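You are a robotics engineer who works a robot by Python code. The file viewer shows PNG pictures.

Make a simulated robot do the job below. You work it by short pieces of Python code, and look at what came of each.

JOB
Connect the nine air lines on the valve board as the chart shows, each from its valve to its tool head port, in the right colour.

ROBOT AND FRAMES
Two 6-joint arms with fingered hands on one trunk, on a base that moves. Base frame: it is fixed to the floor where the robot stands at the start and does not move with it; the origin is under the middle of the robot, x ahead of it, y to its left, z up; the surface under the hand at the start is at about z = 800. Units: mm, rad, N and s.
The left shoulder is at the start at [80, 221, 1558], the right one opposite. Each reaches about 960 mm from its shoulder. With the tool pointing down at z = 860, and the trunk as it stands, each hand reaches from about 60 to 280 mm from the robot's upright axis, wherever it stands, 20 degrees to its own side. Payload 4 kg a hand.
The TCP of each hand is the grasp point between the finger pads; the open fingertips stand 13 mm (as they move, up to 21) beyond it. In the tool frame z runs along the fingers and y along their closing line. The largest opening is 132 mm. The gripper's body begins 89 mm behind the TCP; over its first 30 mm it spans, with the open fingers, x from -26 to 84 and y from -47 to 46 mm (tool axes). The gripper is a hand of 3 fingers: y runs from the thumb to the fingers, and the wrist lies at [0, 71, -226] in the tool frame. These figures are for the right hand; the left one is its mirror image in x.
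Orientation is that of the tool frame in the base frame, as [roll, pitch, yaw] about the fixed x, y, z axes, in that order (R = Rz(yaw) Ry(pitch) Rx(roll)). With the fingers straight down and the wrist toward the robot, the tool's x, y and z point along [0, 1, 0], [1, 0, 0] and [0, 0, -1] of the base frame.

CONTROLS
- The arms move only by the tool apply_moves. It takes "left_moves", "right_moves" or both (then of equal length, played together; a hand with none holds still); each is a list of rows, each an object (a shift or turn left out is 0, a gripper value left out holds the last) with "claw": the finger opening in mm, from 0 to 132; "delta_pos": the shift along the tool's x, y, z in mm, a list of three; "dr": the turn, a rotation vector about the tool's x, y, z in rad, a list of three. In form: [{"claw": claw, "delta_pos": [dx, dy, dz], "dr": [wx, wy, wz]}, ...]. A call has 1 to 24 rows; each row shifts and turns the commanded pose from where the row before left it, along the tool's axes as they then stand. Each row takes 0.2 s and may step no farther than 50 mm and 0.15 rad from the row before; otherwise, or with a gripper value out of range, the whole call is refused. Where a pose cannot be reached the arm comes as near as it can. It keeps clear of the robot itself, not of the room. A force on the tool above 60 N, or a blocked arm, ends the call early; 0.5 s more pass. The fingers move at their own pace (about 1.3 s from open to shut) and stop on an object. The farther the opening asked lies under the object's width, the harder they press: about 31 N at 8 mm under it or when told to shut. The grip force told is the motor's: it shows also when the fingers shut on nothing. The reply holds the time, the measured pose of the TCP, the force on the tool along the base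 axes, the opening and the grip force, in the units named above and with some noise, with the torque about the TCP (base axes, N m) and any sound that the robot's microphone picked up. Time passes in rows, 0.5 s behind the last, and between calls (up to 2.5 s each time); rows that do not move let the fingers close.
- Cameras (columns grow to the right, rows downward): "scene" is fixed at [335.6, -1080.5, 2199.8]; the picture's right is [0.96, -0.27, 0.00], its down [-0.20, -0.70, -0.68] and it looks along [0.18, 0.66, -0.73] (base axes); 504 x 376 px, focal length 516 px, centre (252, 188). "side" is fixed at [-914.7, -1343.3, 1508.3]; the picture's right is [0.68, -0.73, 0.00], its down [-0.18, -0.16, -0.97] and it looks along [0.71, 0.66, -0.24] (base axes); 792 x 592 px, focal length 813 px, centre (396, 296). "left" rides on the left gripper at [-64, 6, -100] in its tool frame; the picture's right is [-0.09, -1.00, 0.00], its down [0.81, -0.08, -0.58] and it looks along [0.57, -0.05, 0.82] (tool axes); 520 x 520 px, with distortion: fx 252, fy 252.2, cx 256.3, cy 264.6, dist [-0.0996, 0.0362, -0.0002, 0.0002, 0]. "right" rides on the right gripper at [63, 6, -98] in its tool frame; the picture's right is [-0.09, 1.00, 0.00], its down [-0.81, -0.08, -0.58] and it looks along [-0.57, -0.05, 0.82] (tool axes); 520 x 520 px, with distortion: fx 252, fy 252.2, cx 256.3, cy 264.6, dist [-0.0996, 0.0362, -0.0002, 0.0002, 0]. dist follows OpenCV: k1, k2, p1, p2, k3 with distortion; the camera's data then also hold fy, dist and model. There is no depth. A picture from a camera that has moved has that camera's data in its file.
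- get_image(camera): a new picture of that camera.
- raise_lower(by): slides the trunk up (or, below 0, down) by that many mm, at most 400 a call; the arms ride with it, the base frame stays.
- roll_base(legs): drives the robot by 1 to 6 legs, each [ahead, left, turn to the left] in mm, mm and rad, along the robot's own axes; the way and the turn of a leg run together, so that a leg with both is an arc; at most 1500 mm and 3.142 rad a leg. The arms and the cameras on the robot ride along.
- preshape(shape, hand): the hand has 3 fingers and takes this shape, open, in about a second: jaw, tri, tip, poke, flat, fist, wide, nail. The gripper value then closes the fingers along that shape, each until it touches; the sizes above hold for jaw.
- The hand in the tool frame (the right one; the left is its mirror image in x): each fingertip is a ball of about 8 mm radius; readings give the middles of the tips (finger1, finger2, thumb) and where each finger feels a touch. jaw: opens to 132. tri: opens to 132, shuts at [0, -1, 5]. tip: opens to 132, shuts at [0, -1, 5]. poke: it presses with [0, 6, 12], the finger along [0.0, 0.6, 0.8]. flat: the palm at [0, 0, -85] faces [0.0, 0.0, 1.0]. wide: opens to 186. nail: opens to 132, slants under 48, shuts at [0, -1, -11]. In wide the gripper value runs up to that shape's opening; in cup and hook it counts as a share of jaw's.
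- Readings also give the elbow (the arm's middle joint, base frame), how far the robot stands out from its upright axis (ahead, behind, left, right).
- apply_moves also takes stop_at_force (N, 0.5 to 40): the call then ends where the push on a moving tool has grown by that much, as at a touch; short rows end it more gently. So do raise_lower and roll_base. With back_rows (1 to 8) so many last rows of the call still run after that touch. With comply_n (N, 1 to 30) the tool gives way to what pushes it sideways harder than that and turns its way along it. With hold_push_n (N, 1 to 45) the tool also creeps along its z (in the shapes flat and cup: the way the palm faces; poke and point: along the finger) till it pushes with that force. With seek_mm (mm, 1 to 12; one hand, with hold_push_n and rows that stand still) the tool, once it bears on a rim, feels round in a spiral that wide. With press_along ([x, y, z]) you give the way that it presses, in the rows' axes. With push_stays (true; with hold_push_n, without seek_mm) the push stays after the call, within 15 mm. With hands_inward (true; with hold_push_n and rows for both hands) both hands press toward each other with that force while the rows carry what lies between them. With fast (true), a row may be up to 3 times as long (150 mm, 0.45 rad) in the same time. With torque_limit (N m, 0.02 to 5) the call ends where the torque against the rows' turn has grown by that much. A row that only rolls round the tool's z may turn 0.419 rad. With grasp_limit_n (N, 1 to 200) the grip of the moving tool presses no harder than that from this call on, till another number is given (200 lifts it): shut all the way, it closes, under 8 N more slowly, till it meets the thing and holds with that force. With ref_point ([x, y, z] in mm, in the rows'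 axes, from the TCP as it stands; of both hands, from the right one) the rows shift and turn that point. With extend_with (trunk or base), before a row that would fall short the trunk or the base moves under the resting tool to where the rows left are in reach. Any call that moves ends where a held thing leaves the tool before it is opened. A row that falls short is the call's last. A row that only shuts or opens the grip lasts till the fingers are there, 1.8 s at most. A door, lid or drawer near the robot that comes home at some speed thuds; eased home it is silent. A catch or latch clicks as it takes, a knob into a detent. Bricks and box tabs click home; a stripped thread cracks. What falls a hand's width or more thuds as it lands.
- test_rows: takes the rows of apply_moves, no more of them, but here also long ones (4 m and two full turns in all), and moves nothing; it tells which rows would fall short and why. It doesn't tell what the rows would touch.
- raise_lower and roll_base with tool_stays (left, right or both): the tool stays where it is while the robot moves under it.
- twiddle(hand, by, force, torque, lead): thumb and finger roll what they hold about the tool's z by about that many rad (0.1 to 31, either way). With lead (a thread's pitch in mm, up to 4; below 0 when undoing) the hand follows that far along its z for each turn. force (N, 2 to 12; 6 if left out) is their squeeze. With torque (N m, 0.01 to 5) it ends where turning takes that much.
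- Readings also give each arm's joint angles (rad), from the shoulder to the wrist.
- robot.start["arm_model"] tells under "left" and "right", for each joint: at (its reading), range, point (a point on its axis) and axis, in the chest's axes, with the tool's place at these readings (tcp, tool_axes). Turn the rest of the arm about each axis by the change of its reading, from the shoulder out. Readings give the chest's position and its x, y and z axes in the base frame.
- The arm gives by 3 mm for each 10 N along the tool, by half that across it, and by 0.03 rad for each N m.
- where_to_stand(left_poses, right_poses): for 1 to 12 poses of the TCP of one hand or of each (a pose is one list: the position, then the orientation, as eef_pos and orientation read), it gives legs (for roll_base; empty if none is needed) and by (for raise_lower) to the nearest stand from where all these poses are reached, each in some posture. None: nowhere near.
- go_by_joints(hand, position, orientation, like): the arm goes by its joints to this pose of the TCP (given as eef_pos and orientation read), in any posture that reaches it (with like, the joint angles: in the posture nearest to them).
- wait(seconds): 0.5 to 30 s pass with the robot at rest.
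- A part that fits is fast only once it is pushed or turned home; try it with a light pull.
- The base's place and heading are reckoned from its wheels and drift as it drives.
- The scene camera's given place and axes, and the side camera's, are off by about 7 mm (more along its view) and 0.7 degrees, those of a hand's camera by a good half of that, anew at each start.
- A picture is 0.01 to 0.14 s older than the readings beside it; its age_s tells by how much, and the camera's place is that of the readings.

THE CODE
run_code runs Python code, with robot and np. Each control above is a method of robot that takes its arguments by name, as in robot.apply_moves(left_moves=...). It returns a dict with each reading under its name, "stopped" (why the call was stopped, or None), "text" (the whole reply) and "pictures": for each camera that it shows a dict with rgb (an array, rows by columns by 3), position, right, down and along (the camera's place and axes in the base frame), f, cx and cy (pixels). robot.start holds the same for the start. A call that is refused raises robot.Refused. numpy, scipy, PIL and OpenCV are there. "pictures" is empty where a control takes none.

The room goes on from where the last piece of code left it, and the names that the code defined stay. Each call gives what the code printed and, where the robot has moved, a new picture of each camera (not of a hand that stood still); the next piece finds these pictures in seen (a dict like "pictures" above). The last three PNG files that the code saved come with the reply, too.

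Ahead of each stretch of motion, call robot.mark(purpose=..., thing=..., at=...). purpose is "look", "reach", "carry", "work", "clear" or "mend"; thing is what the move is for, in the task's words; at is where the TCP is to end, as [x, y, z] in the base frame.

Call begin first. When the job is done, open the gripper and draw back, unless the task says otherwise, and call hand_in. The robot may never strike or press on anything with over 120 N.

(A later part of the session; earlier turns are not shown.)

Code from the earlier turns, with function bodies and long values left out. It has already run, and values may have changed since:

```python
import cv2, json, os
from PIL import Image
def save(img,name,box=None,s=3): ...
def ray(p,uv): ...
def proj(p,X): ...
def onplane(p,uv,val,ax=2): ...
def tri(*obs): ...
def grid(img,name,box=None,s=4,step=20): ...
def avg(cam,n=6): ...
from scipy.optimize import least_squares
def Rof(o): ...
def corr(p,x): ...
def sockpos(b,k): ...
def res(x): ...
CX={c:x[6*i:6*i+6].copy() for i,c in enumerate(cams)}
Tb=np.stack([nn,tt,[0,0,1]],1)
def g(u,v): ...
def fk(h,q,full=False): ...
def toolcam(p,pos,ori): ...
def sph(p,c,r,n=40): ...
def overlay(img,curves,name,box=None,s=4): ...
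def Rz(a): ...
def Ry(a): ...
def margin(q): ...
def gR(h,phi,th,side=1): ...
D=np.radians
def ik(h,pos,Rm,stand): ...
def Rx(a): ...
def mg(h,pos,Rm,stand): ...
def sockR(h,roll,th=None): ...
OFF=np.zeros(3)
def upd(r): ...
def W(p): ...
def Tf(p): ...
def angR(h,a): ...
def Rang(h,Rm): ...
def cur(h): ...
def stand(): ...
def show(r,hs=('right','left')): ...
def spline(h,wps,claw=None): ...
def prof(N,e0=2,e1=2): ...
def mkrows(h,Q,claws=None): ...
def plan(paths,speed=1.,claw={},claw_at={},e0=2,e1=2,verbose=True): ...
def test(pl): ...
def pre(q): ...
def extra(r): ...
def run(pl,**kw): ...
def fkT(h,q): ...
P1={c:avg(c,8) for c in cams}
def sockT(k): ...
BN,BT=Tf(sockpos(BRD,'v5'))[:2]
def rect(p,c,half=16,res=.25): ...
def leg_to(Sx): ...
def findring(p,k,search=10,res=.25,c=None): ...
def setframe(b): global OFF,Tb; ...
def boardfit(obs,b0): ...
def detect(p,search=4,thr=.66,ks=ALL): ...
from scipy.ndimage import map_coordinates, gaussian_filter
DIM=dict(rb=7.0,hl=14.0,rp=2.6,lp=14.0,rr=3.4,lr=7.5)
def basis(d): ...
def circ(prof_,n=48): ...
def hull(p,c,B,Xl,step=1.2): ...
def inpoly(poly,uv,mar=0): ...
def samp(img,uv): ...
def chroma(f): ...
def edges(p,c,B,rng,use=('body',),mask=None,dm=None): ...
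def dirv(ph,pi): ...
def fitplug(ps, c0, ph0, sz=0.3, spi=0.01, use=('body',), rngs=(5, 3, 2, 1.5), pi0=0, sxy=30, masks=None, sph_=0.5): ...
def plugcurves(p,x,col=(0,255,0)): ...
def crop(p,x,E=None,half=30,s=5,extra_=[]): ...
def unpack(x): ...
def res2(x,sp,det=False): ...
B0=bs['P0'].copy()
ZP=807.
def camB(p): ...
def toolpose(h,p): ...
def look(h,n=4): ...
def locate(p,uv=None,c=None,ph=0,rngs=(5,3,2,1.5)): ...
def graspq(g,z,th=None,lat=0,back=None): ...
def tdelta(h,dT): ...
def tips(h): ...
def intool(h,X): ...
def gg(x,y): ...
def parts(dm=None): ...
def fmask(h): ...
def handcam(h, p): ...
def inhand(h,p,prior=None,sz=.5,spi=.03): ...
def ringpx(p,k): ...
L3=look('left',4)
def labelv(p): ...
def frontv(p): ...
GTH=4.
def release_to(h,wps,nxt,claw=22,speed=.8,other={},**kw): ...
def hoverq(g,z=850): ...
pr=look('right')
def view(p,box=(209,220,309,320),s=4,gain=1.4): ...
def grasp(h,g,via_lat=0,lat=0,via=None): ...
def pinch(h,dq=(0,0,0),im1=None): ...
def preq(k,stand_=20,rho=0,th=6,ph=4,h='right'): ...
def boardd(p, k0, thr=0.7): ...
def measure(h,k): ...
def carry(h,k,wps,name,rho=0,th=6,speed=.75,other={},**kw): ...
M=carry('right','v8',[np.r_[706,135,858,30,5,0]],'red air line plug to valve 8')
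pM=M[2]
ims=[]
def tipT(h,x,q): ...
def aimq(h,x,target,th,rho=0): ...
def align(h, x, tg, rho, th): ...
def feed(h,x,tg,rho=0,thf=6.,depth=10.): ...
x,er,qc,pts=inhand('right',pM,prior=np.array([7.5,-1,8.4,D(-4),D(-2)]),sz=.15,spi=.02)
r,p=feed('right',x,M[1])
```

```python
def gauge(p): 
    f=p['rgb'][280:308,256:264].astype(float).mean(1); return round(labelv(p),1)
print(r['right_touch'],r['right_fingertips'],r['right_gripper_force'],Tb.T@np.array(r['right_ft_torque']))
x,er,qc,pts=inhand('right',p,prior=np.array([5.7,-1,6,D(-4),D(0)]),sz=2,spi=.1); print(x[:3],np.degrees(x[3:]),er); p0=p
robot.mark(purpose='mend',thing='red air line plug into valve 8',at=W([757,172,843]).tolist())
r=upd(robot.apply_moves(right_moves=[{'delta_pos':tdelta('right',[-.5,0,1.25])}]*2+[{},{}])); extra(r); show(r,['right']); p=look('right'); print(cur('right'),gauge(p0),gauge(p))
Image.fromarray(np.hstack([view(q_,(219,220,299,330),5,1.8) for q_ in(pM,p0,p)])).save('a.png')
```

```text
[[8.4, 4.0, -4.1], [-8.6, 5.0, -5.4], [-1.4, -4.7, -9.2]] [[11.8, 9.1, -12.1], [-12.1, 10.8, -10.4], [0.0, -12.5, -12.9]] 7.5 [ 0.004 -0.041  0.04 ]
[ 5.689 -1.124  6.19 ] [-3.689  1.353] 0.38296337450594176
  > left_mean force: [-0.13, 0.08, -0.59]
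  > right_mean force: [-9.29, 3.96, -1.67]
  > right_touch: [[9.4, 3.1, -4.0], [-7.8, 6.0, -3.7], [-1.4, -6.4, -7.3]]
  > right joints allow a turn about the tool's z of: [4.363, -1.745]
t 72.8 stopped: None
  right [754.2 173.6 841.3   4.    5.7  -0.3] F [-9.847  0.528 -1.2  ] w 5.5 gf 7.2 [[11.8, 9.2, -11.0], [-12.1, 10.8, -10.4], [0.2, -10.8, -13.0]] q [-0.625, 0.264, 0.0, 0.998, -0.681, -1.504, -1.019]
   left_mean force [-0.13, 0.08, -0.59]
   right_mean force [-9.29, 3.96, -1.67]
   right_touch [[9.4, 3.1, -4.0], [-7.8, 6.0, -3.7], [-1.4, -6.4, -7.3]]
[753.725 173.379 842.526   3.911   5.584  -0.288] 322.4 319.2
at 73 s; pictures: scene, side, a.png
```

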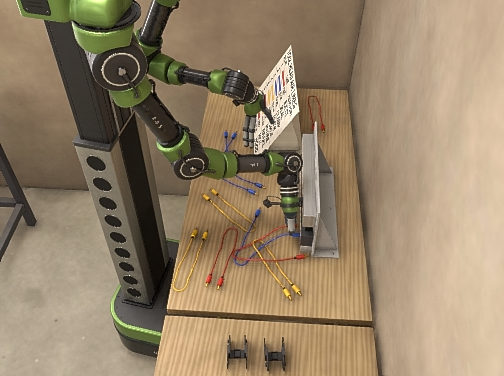

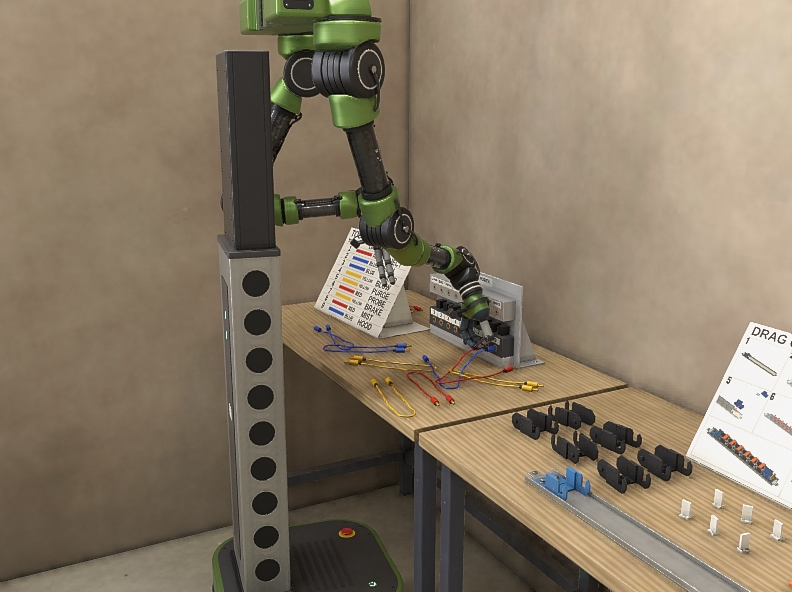

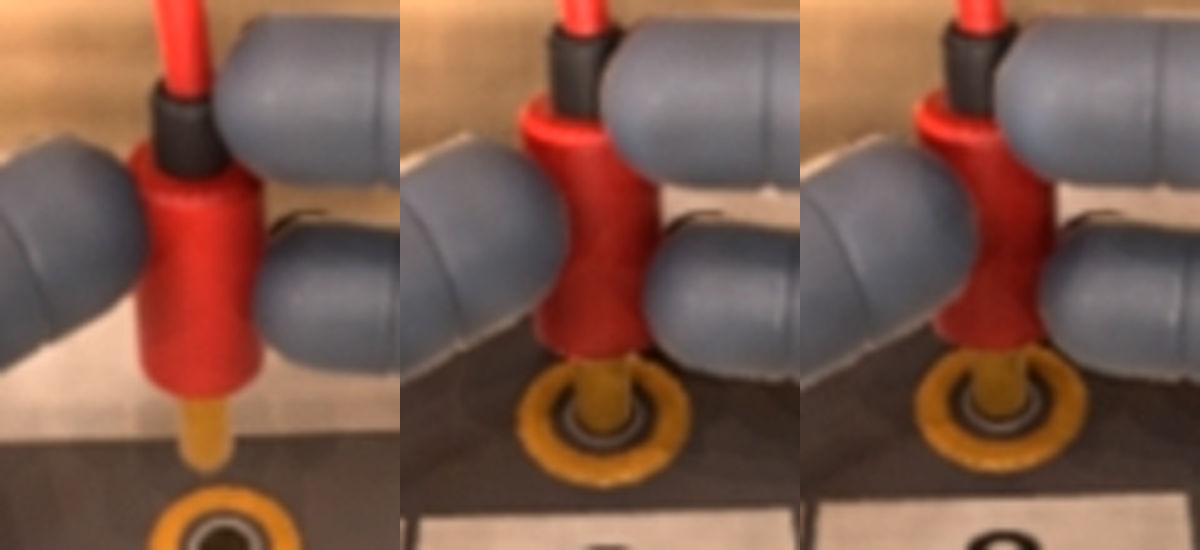

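```python
rows=[{'delta_pos':tdelta('right',[-3,0,-.5])},{'delta_pos':tdelta('right',[-2.5,0,-.5])},{'claw':17},{'delta_pos':tdelta('right',[-1,0,-3])},{'delta_pos':tdelta('right',[0,0,-2])}]
r=upd(robot.apply_moves(right_moves=rows)); extra(r); show(r,['right']); p=look('right'); print(cur('right'),gauge(p))
Image.fromarray(view(p,(209,200,309,340),6,1.8)).save('a.png')
```

```text
> right joints allow a turn about the tool's z of: [4.363, -1.745]
t 74.8 stopped: None
  right [755.1 174.2 838.    3.9   6.   -0.4] F [-0.848 -0.302  0.5  ] w 16.5 gf 0.1 [[11.2, 16.3, -11.3], [-11.9, 16.9, -11.1], [0.0, -16.7, -12.2]] q [-0.627, 0.26, 0.0, 0.995, -0.682, -1.496, -1.007]
[752.681 174.85  838.425   3.896   5.904  -0.229] 325.2
at 75 s; pictures: scene, right, side, a.png
```

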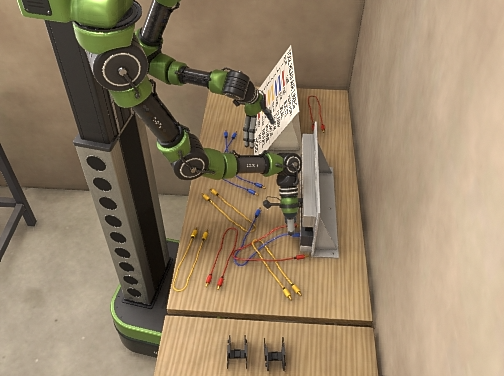

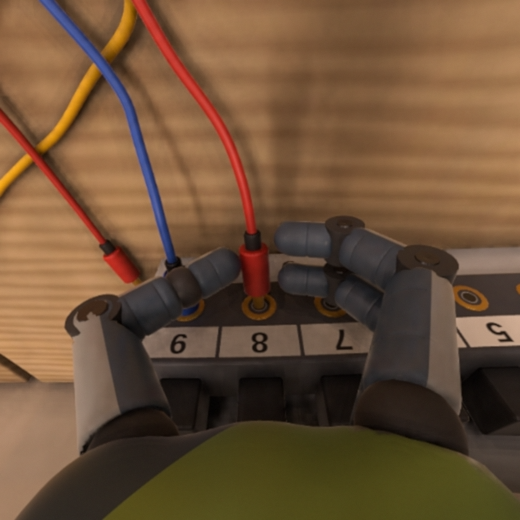

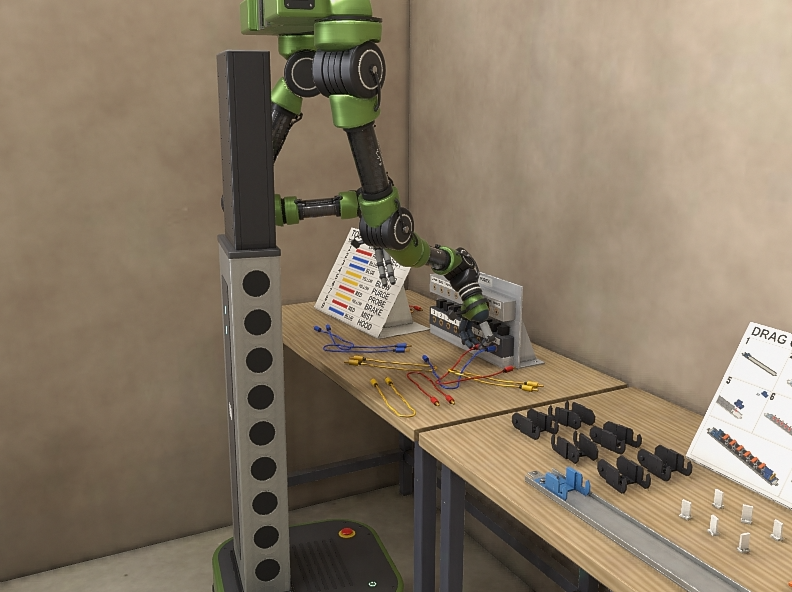

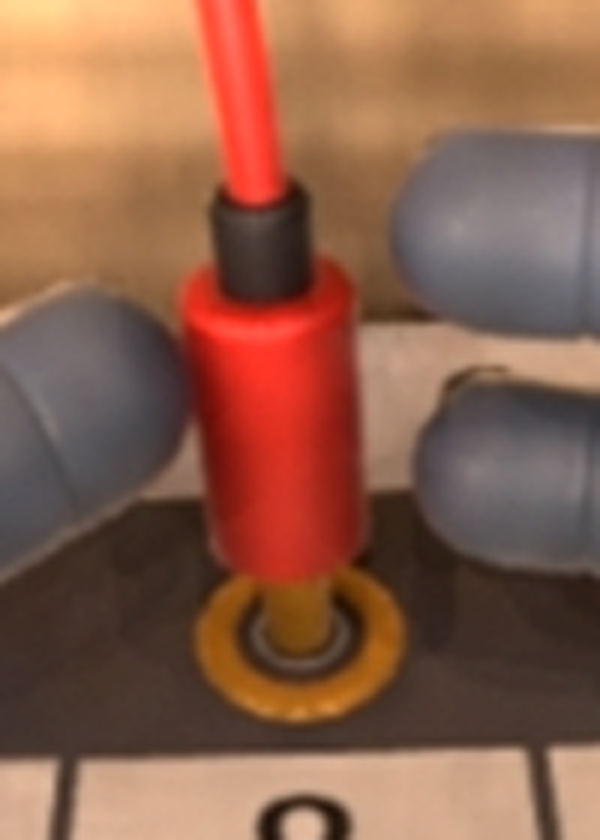

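```python
def ringfit(p,k,y0=np.zeros(3)):
    # centre of a ring whose lower part a plug hides: fit to its outer rim
    c=sockT(k)+y0; im,ok=rect(p,c,16,.2); f=im.astype(float); org=gaussian_filter((f[...,0]-f[...,2])/(f.sum(-1)+30),1.5); cen=np.zeros(2)
    for it in range(3):
        pts=[]
        for a in np.radians(np.arange(-100,101,5)):
            u=np.array([np.sin(a),np.cos(a)]); s=np.arange(6.8,12.6,.1); P=cen+np.outer(s,u)
            v=map_coordinates(org,[80-P[:,1]/.2,80-P[:,0]/.2],order=1); gr=-np.gradient(v); i=gr.argmax()
            if gr[i]>.004 and 0<i<len(s)-1: pts.append(P[i])
        pts=np.array(pts); so=least_squares(lambda z:np.linalg.norm(pts-z,axis=1)-9.6,cen,loss='cauchy',f_scale=.2); cen=so.x
    return y0+[0,cen[0],cen[1]],len(pts),np.median(abs(so.fun))
def socketed(h,p,k,gap0=8,pi0=0):
    y,n_,e=ringfit(p,k); mouth=sockT(k)+y; z=np.array([gap0,0,D(pi0)]); yaw=np.arctan2(Tb[1,0],Tb[0,0])
    def pose(z): d=dirv(z[1]+yaw,z[2]); return W(mouth)-d*(z[0]+13),d
    for rg in(5,3,2,1.5):
        c,d=pose(z); E=edges(p,c,basis(d),rg,('body',),fmask(h)); X,N_,Q=[np.array([e_[i] for e_ in E]) for i in range(3)]
        def f(z): c,d=pose(z); return np.r_[((proj(p,c+X@basis(d).T)-Q)*N_).sum(1),z[1]/.1,z[2]/.1]
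        so=least_squares(f,z,loss='soft_l1',f_scale=.5,x_scale=[1,.03,.03]); z=so.x
    c,d=pose(z); return z,np.r_[c,z[1]+yaw,z[2]],mouth,np.median(abs(so.fun))
z,x,mouth,er=socketed('right',p,'v8',10,5); print('gap',z[0],np.degrees(z[1:]),mouth,er,'in tool',intool('right',x[:3]))
Image.fromarray(crop(p,x,half=50,s=6,extra_=tips('right'))).save('a.png')
```

```text
gap 11.339012741643769 [ 2.6   11.074] [782.916 173.808 851.59 ] 0.2265504173558708 in tool [-7.053 -2.588 -7.795]
at 75 s; pictures: a.png
```

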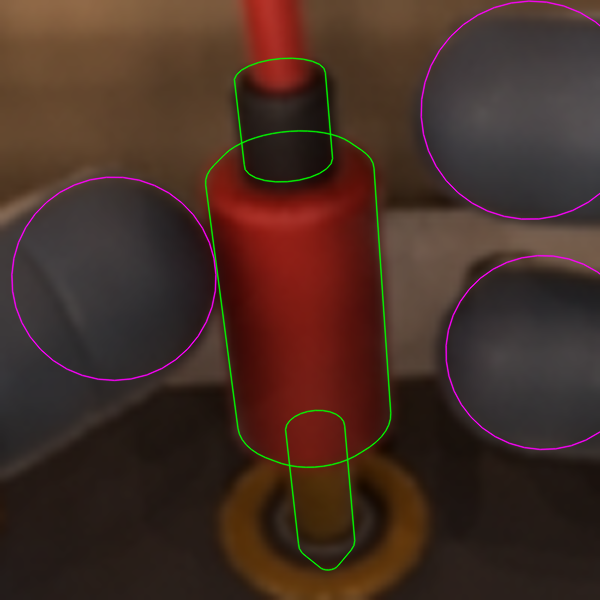

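```python
def poseR(h,pos,Rm): return np.r_[pos,Rang(h,Rm)]
cT=Tf(x[:3]); Rp=Rz(z[1])@Ry(-z[2])           # plug frame in the table frame
hand_in_plug=Rx(D(-5))@Ry(-D(4))@Rz(D(3))
def handpose(c,Rp,off=(6.3,-.6,10.3)):
    Rm=Rp@hand_in_plug; return poseR('right',c-Rm@np.array(off),Rm@gR('right',0,0))
qg=handpose(cT,Rp); c=cur('right'); print(c,qg)
Q=[c+(qg-c)*a for a in(.4,.8,1)]
r=upd(robot.apply_moves(right_moves=mkrows('right',Q)+[{},{'claw':0},{}],grasp_limit_n=12,stop_at_force=8)); extra(r); show(r,['right']); p1=look('right')
if not r['stopped']:
    c=cur('right'); ql=handpose(mouth-np.array([z[0]+13-1,0,0]),np.eye(3)); dq=ql-qg
    r=upd(robot.apply_moves(right_moves=mkrows('right',[c+dq*a for a in(.25,.5,.75,1)]))); extra(r); show(r,['right']); p=look('right')
    z2,x2,mouth2,er=socketed('right',p,'v8',9,0); print('gap',z2[0],np.degrees(z2[1:]),mouth2,er,'in tool',intool('right',x2[:3]))
Image.fromarray(np.hstack([view(q_,(219,220,299,330),5,1.8) for q_ in(p1,p)])).save('a.png')
```

```text
[752.681 174.85  838.425   3.896   5.904  -0.229] [755.658 171.904 835.342   4.548  14.847  -5.682]
  > left_mean force: [-0.1, -0.07, -0.06]
  > right_mean force: [-0.18, -0.08, -0.04]
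  > right_touch: [[8.0, 8.1, -11.4], [-11.3, 6.8, -11.3], [0.6, -5.7, -12.6]]
  > right joints allow a turn about the tool's z of: [4.189, -1.571]
t 77.1 stopped: None
  right [757.2 171.1 834.2   4.5  14.9  -5.6] F [-1.311  0.701 -0.5  ] w 9.5 gf 12.2 [[12.0, 11.4, -11.1], [-11.7, 13.3, -10.6], [0.2, -12.3, -12.9]] q [-0.693, 0.209, 0.0, 1.007, -0.824, -1.457, -0.841]
   left_mean force [-0.1, -0.07, -0.06]
   right_mean force [-0.18, -0.08, -0.04]
   right_touch [[8.0, 8.1, -11.4], [-11.3, 6.8, -11.3], [0.6, -5.7, -12.6]]
  > right_touch: [[8.5, 6.8, -12.7], [-11.1, 7.1, -11.0], [0.3, -5.6, -12.9]]
  > right joints allow a turn about the tool's z of: [4.189, -1.745]
t 78.3 stopped: None
  right [754.7 172.  840.1   3.2   3.9  -5.3] F [-1.182  2.127  0.1  ] w 9.3 gf 12.2 [[12.0, 11.4, -11.1], [-12.1, 12.4, -10.0], [0.2, -12.3, -12.9]] q [-0.654, 0.323, 0.0, 0.89, -0.731, -1.553, -0.977]
   right_touch [[8.5, 6.8, -12.7], [-11.1, 7.1, -11.0], [0.3, -5.6, -12.9]]
gap 8.858690771690924 [-1.131  8.206] [782.916 172.788 851.064] 0.4686580758195427 in tool [-7.763  0.159 -7.56 ]
at 78 s; pictures: scene, right, side, a.png
```

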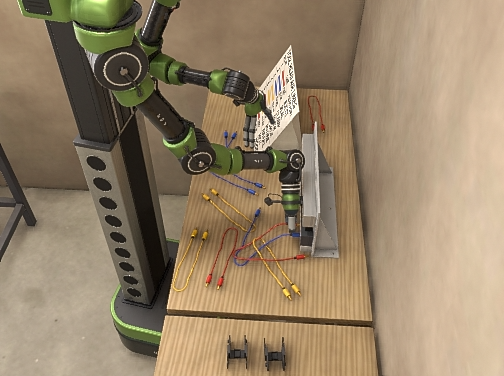

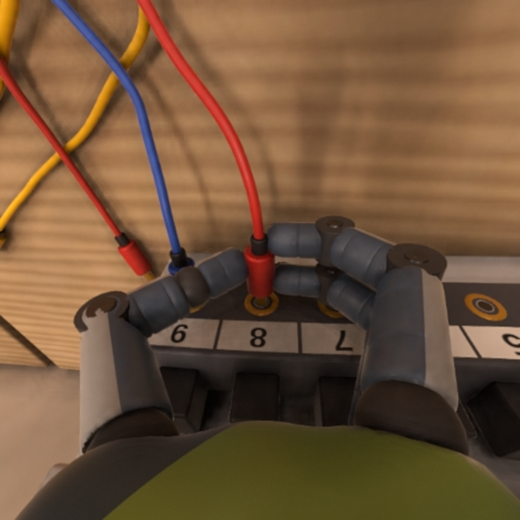

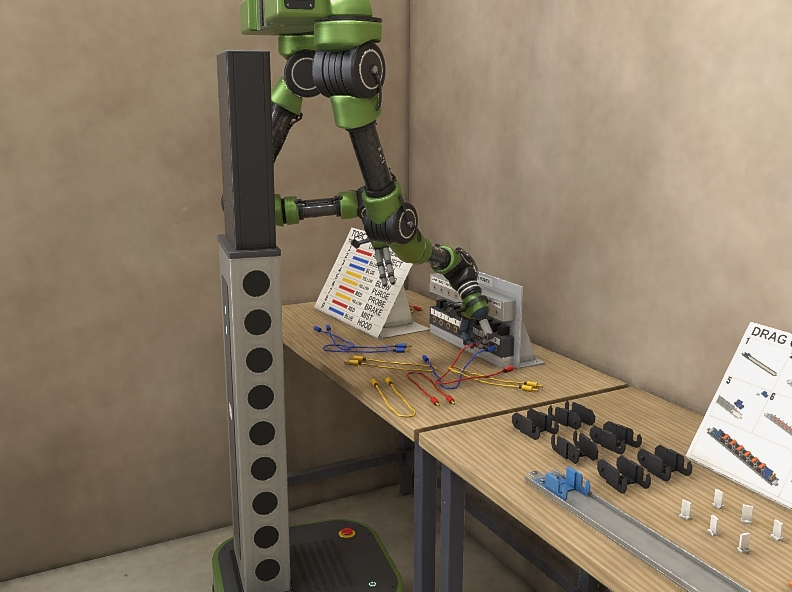

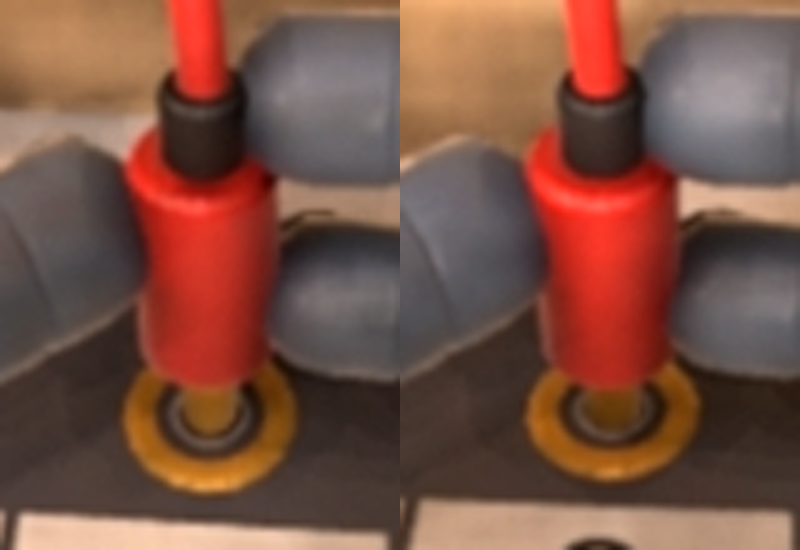

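```python
def torq(h,r): return (Tb.T@np.array(r[h+'_ft_torque'])).round(2)
def frontv(p,col):
    f=p['rgb'][280:312,256:263].astype(float).mean(1)
    b={'b':f[:,2]-f[:,0],'r':(f[:,0]-2.2*f[:,1]),'y':f.sum(1)}[col]; th=b[3:9].mean()/2; i=np.argmax(b[6:]<th)+6; return 280+i-1+(b[i-1]-th)/(b[i-1]-b[i])
def press(h,F=30,n=7,first=None,grip=26):
    rows=[dict(first or {},claw=0)]+[{}]*n
    r=upd(robot.apply_moves(**{h+'_moves':rows},hold_push_n=F,press_along=(np.array(tdelta(h,[1,0,0]))).tolist(),grasp_limit_n=grip)); extra(r)
    p=look(h); print('pressed',cur(h).round(1),'F',(Tb.T@np.array(r[h+'_wrist_force'])).round(1),torq(h,r),'w',r[h+'_grip_width'],'gf',r[h+'_gripper_force'],r['stopped'])
    return r,p
robot.mark(purpose='work',thing='red air line plug into valve 8',at=W([764,172,839]).tolist())
c=cur('right'); first=mkrows('right',[c+[1,.6,-.8,0,2.1,0]])[0]
p0=p; r,p=press('right',first=first); print(labelv(p)-frontv(p,'r'))
Image.fromarray(np.hstack([view(q_,(219,220,299,330),5,1.8) for q_ in(p0,p)])).save('a.png')
```

```text
> left_mean force: [-0.2, 0.14, -0.01]
  > right_mean force: [-16.36, 6.8, -1.18]
  > right_touch: [[8.5, 8.0, -12.8], [-12.1, 8.3, -11.4], [0.3, -5.4, -14.8]]
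  > right joints allow a turn about the tool's z of: [4.363, -1.745]
  > heard: snap
pressed [766.5 171.1 837.    3.5   5.5  -5.6] F [-30.    1.3   0.3] [ 0.04 -0.43  0.28] w 8.8 gf 26.2 None
11.847962096375568
at 80 s; pictures: scene, right, left, side, a.png
```

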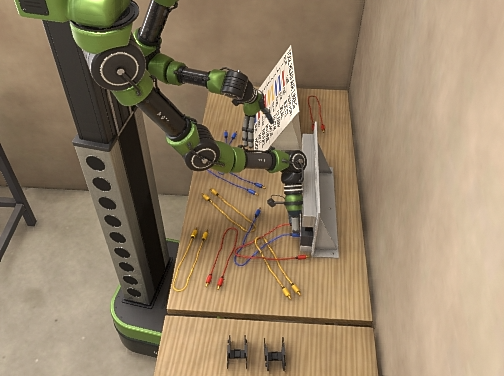

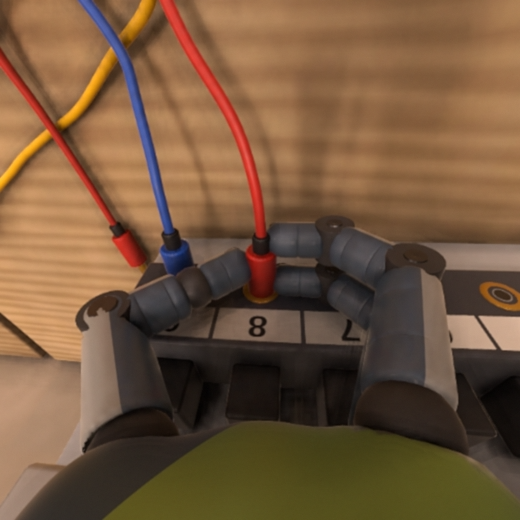

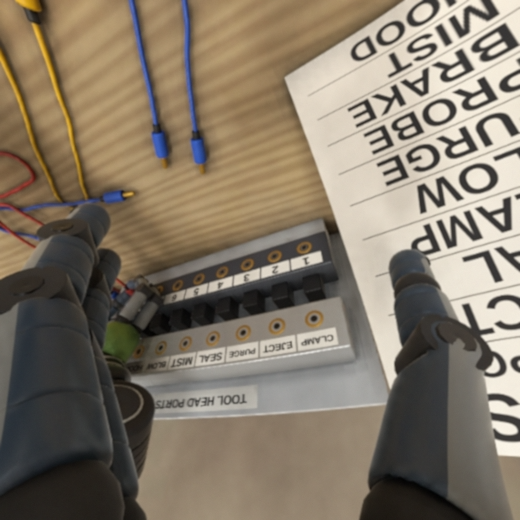

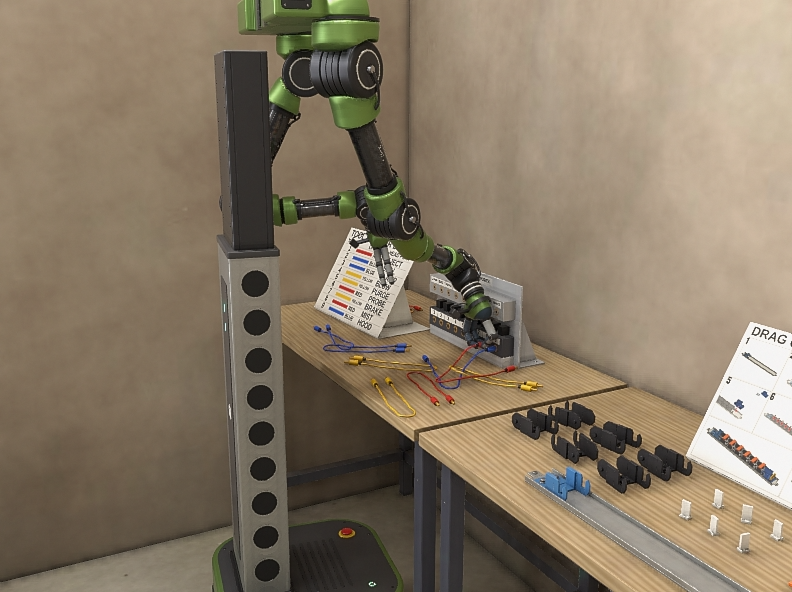

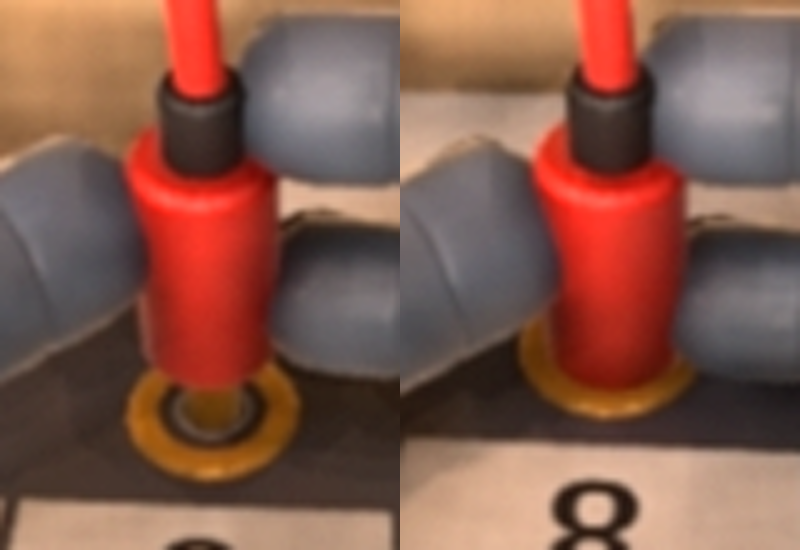

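```python
def tug(h,F=7,n=5):
    c0=cur(h); r=upd(robot.apply_moves(**{h+'_moves':[{}]*n},hold_push_n=F,press_along=tdelta(h,[-1,0,0]),grasp_limit_n=20))
    p=look(h); print('tug',cur(h).round(1),'moved',(cur(h)-c0)[0].round(1),'F',(Tb.T@np.array(r[h+'_wrist_force'])).round(1),'w',r[h+'_grip_width'],'gf',r[h+'_gripper_force'],r['stopped'],[l for l in r['text'].split('\n') if 'heard' in l])
    return r,p
p0=p; r,p=tug('right'); print(labelv(p)-frontv(p,'r'))
Image.fromarray(np.hstack([view(q_,(219,220,299,330),4,1.8) for q_ in(p0,p)])).save('a.png')
```

```text
tug [763.6 173.  839.7   3.    6.   -5.1] moved -2.9 F [13.9 -1.7 -5.5] w 8.9 gf 20.0 None []
10.778764578121184
at 82 s; pictures: scene, left, side, a.png
```

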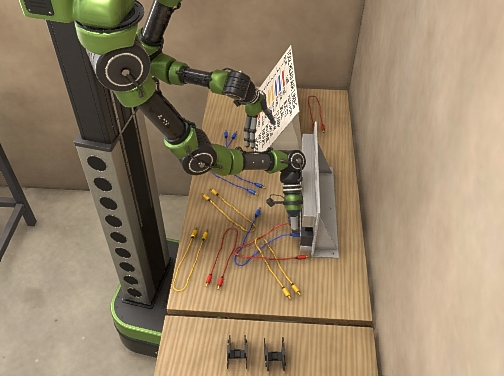

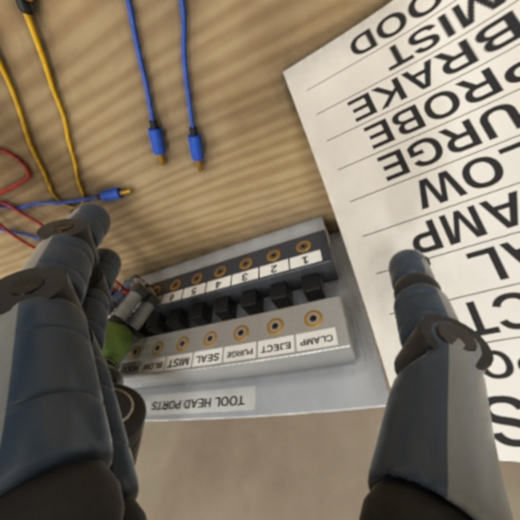

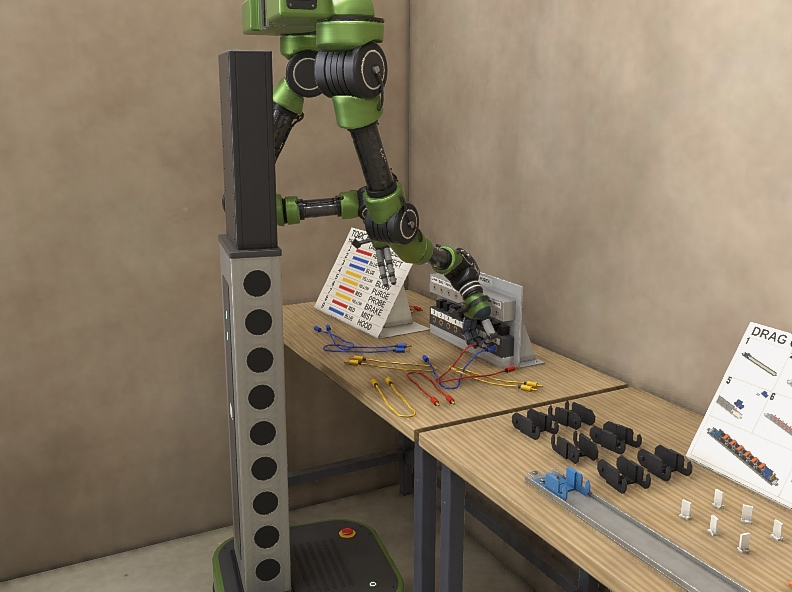

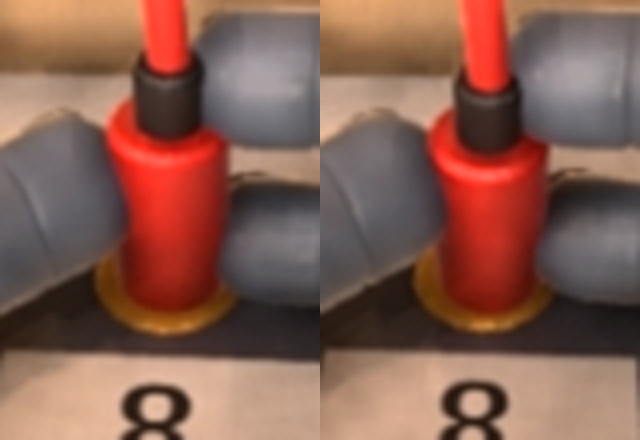

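```python
def fixedcam(c,n=5):
    # a fixed camera, moved into the robot's present (drifted) frame
    p=corr(avg(c,n),CX[c]); M_=Tb@Rz(B0[2]).T; o0=np.array([B0[0],B0[1],0])-Rz(B0[2])@np.array([BN,BT,0])
    p['position']=M_@(p['position']-o0)+OFF
    for k in('right','down','along'): p[k]=M_@p[k]
    return p
def topview(p,box=(380,900,-140,720),z=805,s=1.5):
    n_=np.arange(box[1],box[0],-1/s); t_=np.arange(box[3],box[2],-1/s); Tg,Ng=np.meshgrid(t_,n_)
    X=np.stack([Ng,Tg,np.full_like(Ng,z)],-1).reshape(-1,3)@Tb.T+OFF
    uv=proj(p,X).reshape(*Ng.shape,2).astype(np.float32); uv[((X-p['position'])@p['along']).reshape(Ng.shape)<20]=-99
    im=cv2.remap(p['rgb'],uv[...,0],uv[...,1],cv2.INTER_CUBIC).copy()
    for t in range(int(np.ceil(box[2]/50))*50,box[3],50):
        cv2.putText(im,str(t),(int((box[3]-t)*s)-12,12),0,.4,(0,255,255),1)
        for n in range(int(np.ceil(box[0]/50))*50,box[1],50): cv2.circle(im,(int((box[3]-t)*s),int((box[1]-n)*s)),1,(0,255,255),-1)
    for n in range(int(np.ceil(box[0]/50))*50,box[1],50): cv2.putText(im,str(n),(2,int((box[1]-n)*s)+4),0,.4,(0,255,255),1)
    return im
Image.fromarray(topview(fixedcam('scene'),s=1.3)).save('a.png')
s=stand(); print(np.round(s,2))
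for dz in(0,-25,-50,-75):
    s2=(s[0],s[1],s[2],s[3]+dz); o={}
    for k,h,g in[('Y2b','right',(777,-52,-52)),('R1r','right',(537,-37,-102)),('R1l','left',(500,-29,-102)),('Y1a','right',(429,146,78)),('Y3r','right',(452,311,138)),('Y3l','left',(477,338,138)),('B2l','left',(612,350,-28)),('B2r','right',(636,384,-25)),('B3l','left',(521,648,77))]:
        o[k]=[round(mg(h,hoverq(g,z)[:3],angR(h,hoverq(g,z)[3:]),s2),2) for z in(798,850)]
    for k,h,rho in[('v7','right',0),('v4','right',0),('v3','right',0),('v3','left',-12),('v1','left',-12)]: q=preq(k,-17,rho,h=h); o[k+h[0]]=round(mg(h,q[:3],angR(h,q[3:]),s2),2)
    print(dz,{k:np.array(v).tolist() for k,v in o.items()})
```

```text
[ 285.17  279.1    -0.18 1558.  ]
0 {'Y2b': [-1.0, 0.29], 'R1r': [0.11, -0.05], 'R1l': [0.16, 0.54], 'Y1a': [0.42, 0.42], 'Y3r': [0.35, 0.29], 'Y3l': [0.67, 0.56], 'B2l': [0.55, 0.43], 'B2r': [-1.0, 0.2], 'B3l': [0.37, 0.24], 'v7r': 0.5, 'v4r': -1, 'v3r': -1, 'v3l': 0.55, 'v1l': 0.66}
-25 {'Y2b': [0.25, 0.2], 'R1r': [0.03, -0.12], 'R1l': [0.4, 0.54], 'Y1a': [0.42, 0.42], 'Y3r': [0.32, 0.26], 'Y3l': [0.62, 0.51], 'B2l': [0.49, 0.37], 'B2r': [-1.0, 0.08], 'B3l': [0.31, 0.18], 'v7r': 0.43, 'v4r': 0.15, 'v3r': -1, 'v3l': 0.49, 'v1l': 0.59}
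-50 {'Y2b': [0.3, 0.12], 'R1r': [-0.04, -0.2], 'R1l': [0.54, 0.54], 'Y1a': [0.42, 0.4], 'Y3r': [0.29, 0.24], 'Y3l': [0.56, 0.46], 'B2l': [0.43, 0.32], 'B2r': [0.22, -0.02], 'B3l': [0.25, 0.13], 'v7r': 0.36, 'v4r': 0.37, 'v3r': 0.02, 'v3l': 0.42, 'v1l': 0.52}
-75 {'Y2b': [0.2, 0.05], 'R1r': [-0.12, -0.27], 'R1l': [0.54, 0.54], 'Y1a': [0.42, 0.38], 'Y3r': [0.27, 0.23], 'Y3l': [0.51, 0.41], 'B2l': [0.38, 0.26], 'B2r': [0.09, -0.11], 'B3l': [0.19, 0.07], 'v7r': 0.29, 'v4r': 0.28, 'v3r': 0.3, 'v3l': 0.36, 'v1l': 0.46}
at 82 s; pictures: a.png
```

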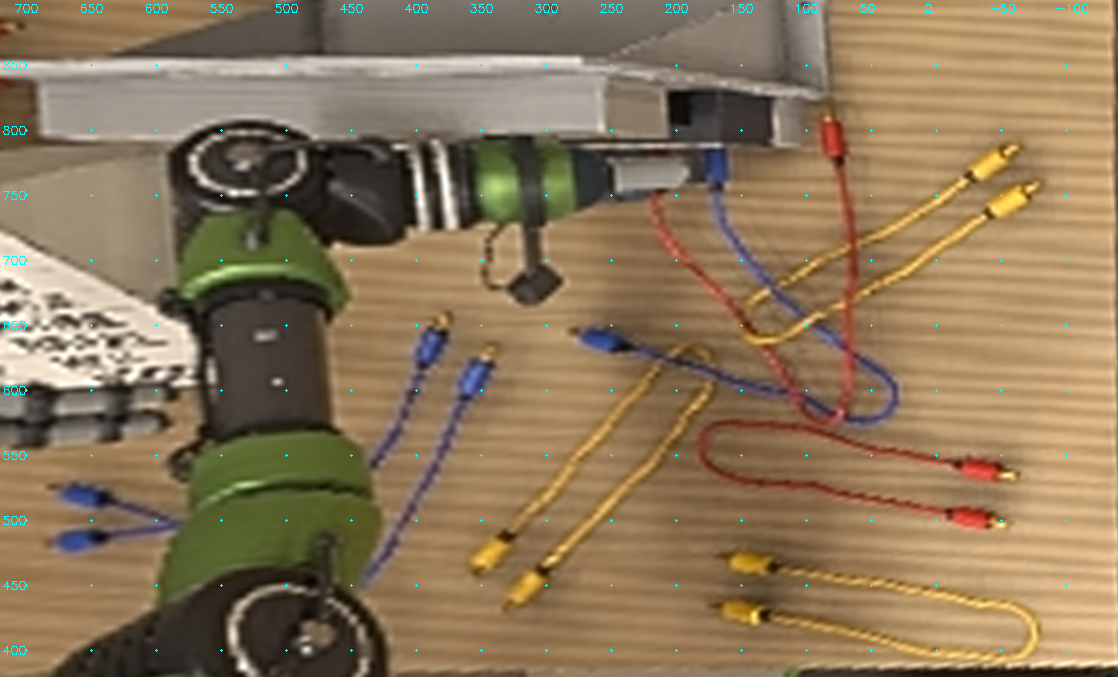

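```python
def release_to(h,wps,nxt,claw=20,speed=.8,other={},relax=2,claw2=22,at=3,vz=0):
    c=cur(h)
    robot.mark(purpose='clear',thing='air line plug',at=W(c[:3]+[-10,0,35]).tolist())
    r=upd(robot.apply_moves(**{h+'_moves':[{'delta_pos':tdelta(h,[relax,0,vz])},{'claw':claw}]}))
    if r['stopped']: extra(r)
    up=np.array([0,-np.sin(D(c[5])),np.cos(D(c[5]))])
    w=[np.r_[c[:3]+[-7,0,0]+22*up,c[3:]]]+list(wps)
    robot.mark(purpose='reach',thing=nxt,at=W(w[-1][:3]).tolist())
    return run(plan({h:w,**other},speed=speed,e0=2,e1=3,claw={h:claw2},claw_at={h:at}))
BACK=7.2
qh=graspq(np.array([748,-62,ZP,-57]),895,th=GTH,lat=-25)
r=release_to('right',[np.r_[712,110,885,-15,5,0],np.r_[712,10,895,-45,4,4],qh],'yellow air line plug',relax=7,vz=-2.5,claw2=72,at=7); show(r,['right'])
r=upd(robot.raise_lower(by=-35,tool_stays='left')); extra(r); show(r); pr=look('right')
Image.fromarray(topview(pr,(640,860,-150,150),807,3)).save('a.png')
```

```text
right rows 13 margins [0.44, 0.37, 0.29, 0.24, 0.21, 0.18, 0.15, 0.13, 0.11, 0.09, 0.08, 0.08, 0.08]
  > right joints allow a turn about the tool's z of: [0.175, -2.094]
t 86.6 stopped: None
  right [722.9 -67.6 894.7 -56.7   4.   -0.1] F [0.316 0.006 0.2  ] w 72.8 gf 0.0 [[12.4, 43.4, 5.0], [-11.8, 44.0, 5.8], [-0.4, -44.2, 4.0]] q [-0.03, 0.215, 0.0, 1.234, -0.522, -1.929, -0.763]
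t 87.9 stopped: None
  right [723.4 -66.7 861.5 -56.7   4.   -0.1] F [-0.316 -0.006  0.4  ] w 72.8 gf 0.2 [[12.4, 43.4, 5.0], [-11.8, 44.0, 5.8], [-0.4, -44.2, 4.0]] q [-0.031, 0.215, 0.0, 1.236, -0.52, -1.932, -0.761]
  left [634.5 459.3 997.5 -29.8  14.2  -0.1] F [-0.49   0.781 -0.4  ] w 132.1 gf 0.0 [[-12.6, 73.8, 5.3], [12.2, 74.4, 5.1], [-0.3, -74.5, 4.4]] q [-0.182, -0.607, 0.0, 2.36, -0.653, -1.419, -1.658]
at 88 s; pictures: scene, right, side, a.png
```

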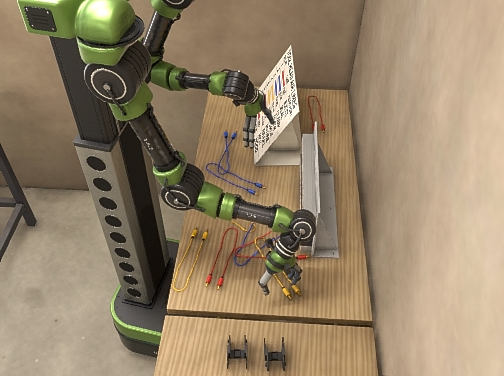

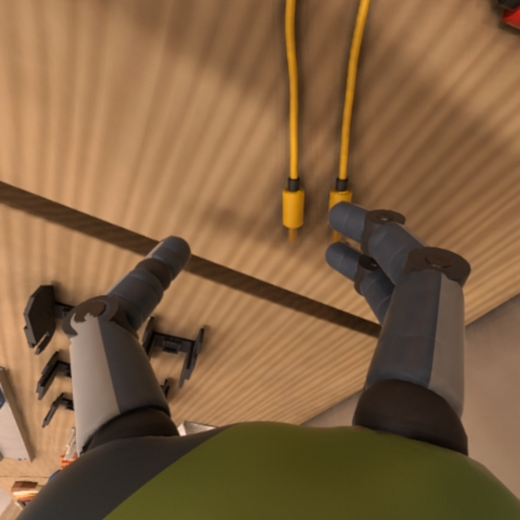

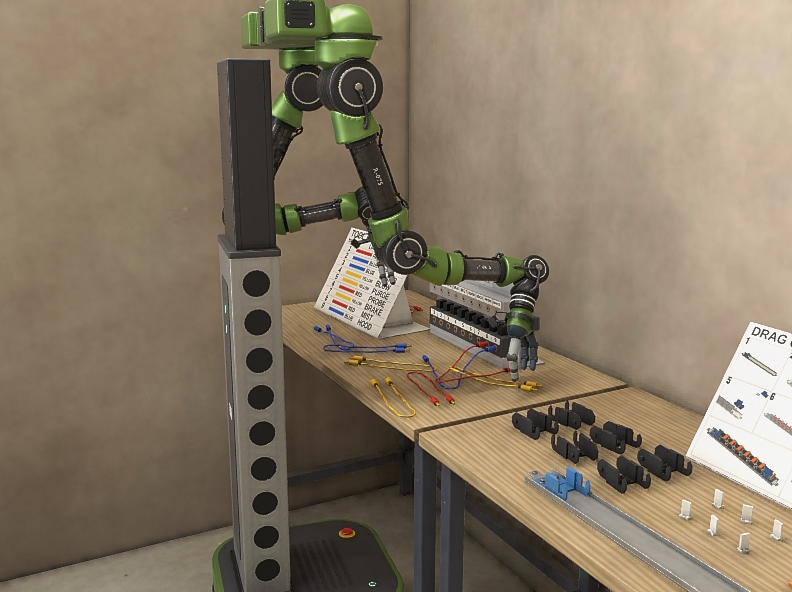

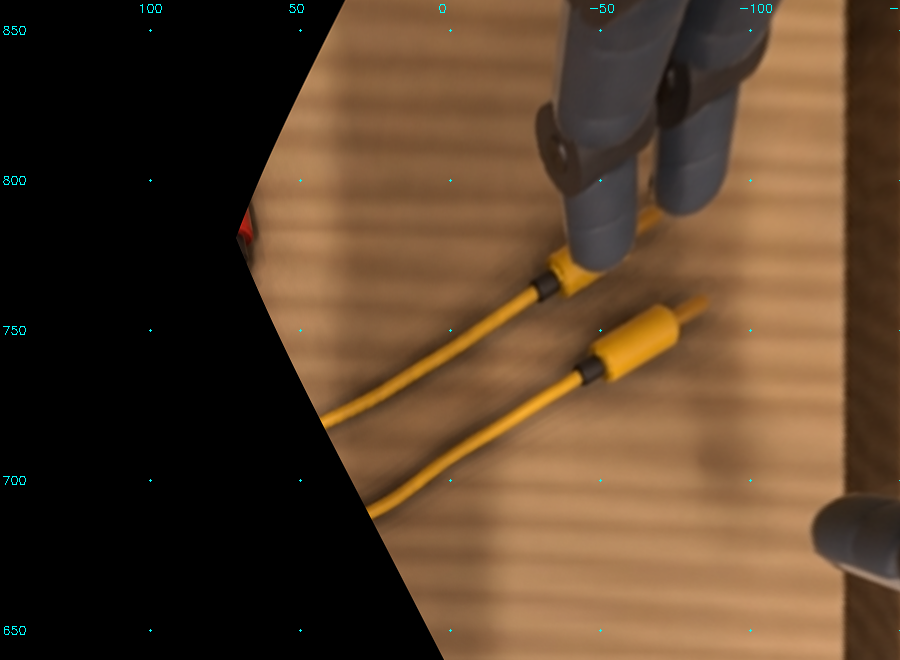

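```python
g_,x,er,ne=locate(pr,c=(746,-61),ph=-57); print(g_,er,ne)
def part(h,g,sg=1):
    # sg=+1: the fingers are on the plug's left (right hand)
    G=lambda z,lat: graspq(g,z,th=GTH,lat=lat*sg)
    pl=plan({h:[G(836,-29),G(818,-28.5)]},speed=.3,e0=1,e1=1,verbose=False)[h][0]
    Q=list(pl)+[G(818,-22),G(818,-13),G(818,-4),G(818.5,0),G(818.5,0),G(818,0),G(816,0),G(813,0),G(810,0)]
    cl=[None]*(len(pl)+3)+[22]*6
    r=upd(robot.apply_moves(**{h+'_moves':mkrows(h,Q,cl)})); extra(r); show(r,[h]); return look(h)
pr=part('right',g_)
g_,x,er,ne=locate(pr,c=g_,ph=g_[3]); print(g_,er,ne,intool('right',x[:3]))
overlay(pr['rgb'],plugcurves(pr,x),'a.png',(130,150,430,330),3);
```

```text
[745.276 -61.222 807.003 -59.689] 0.37112147330282863 71
  > right joints allow a turn about the tool's z of: [3.665, -2.269]
t 91.0 stopped: None
  right [743.  -56.4 807.7 -59.9   4.   -0.3] F [ 0.552  0.834 -1.4  ] w 23.2 gf 0.0 [[12.0, 19.6, -10.0], [-12.6, 19.1, -11.4], [0.8, -19.7, -12.5]] q [-0.059, 0.351, 0.0, 0.878, -0.452, -1.775, -0.579]
[745.414 -61.573 807.007 -59.288] 0.3721969869961351 88 [-6.364  0.054  2.387]
at 91 s; pictures: scene, right, side, a.png
```

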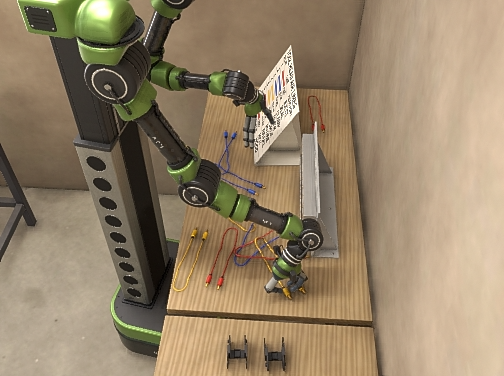

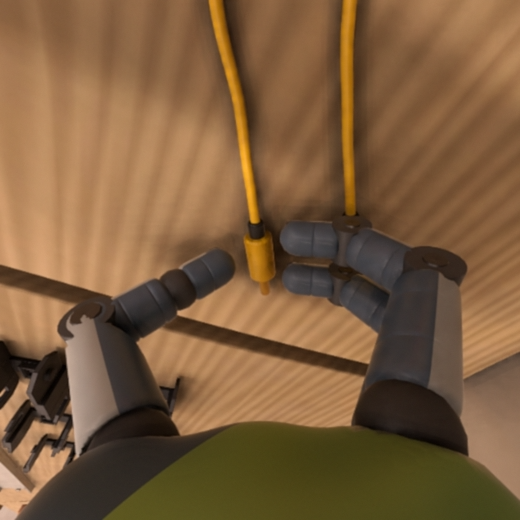

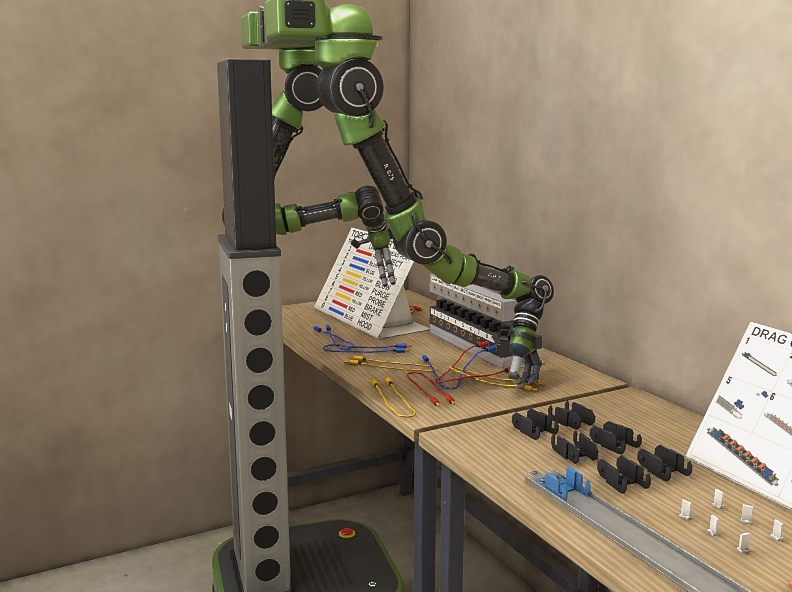

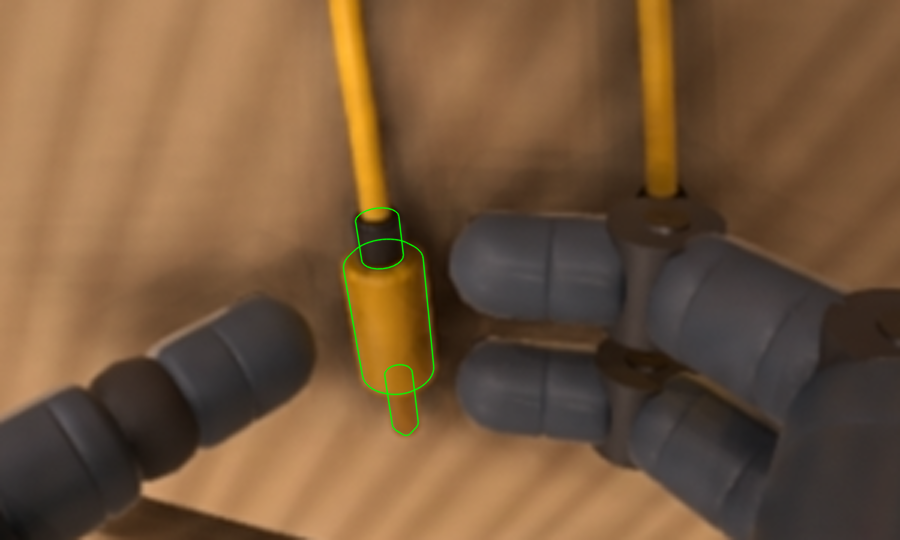

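```python
def pinch(h,dq=(0,0,0),im1=None,claw=19,zt=799.5):
    c=cur(h); d=np.array([dq[0],dq[1],zt-c[2]])
    rows=[{'delta_pos':tdelta(h,d*[1,1,.5]),'claw':claw},{'delta_pos':tdelta(h,d*[0,0,.3])},{'delta_pos':tdelta(h,d*[0,0,.2])}]
    r=upd(robot.apply_moves(**{h+'_moves':rows+[{}]*3},hold_push_n=4)); F=r[h+'_wrist_force']; t0=r.get(h+'_touch'); z0=cur(h)[2]
    print('stand z',round(z0,1),'F',F,t0)
    if z0>801.2 or r['stopped']:
        p=look(h); Image.fromarray(view(p,(160,190,360,330))).save('a.png'); print('NOT DOWN',cur(h).round(1),r['stopped']); return False
    r=upd(robot.apply_moves(**{h+'_moves':[{'claw':0},{}]},hold_push_n=4,grasp_limit_n=8))
    p=look(h); print('shut',cur(h).round(1),'w',r[h+'_grip_width'],'gf',r[h+'_gripper_force'],'F',r[h+'_wrist_force'],r[h+'_fingertips'],r.get(h+'_touch'),r['stopped'])
    Image.fromarray(np.hstack([im1,view(p)]) if im1 is not None else view(p)).save('a.png')
    global PT; PT=p
    return 7<r[h+'_grip_width']<12 and cur(h)[2]<801
c=cur('right'); q2=graspq(g_,c[2],lat=-1.5); print(q2-c)
print(pinch('right',q2[:3]-c[:3]))
```

```text
[-1.665 -0.187  0.     0.674  2.153  0.144]
stand z 798.4 F [-1.0, 1.4, 6.9] [None, None, [5.2, -16.0, -2.3]]
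shut [738.9 -55.6 797.1 -59.9   4.   -0.2] w 8.9 gf 7.7 F [-0.4, -1.5, 1.3] [[11.9, 11.3, -11.3], [-11.8, 11.7, -11.2], [0.0, -11.9, -13.7]] [[11.6, 6.2, -10.1], [-10.9, 7.3, -9.3], [-0.1, -5.5, -11.1]] None
True
at 94 s; pictures: scene, right, side, a.png
```

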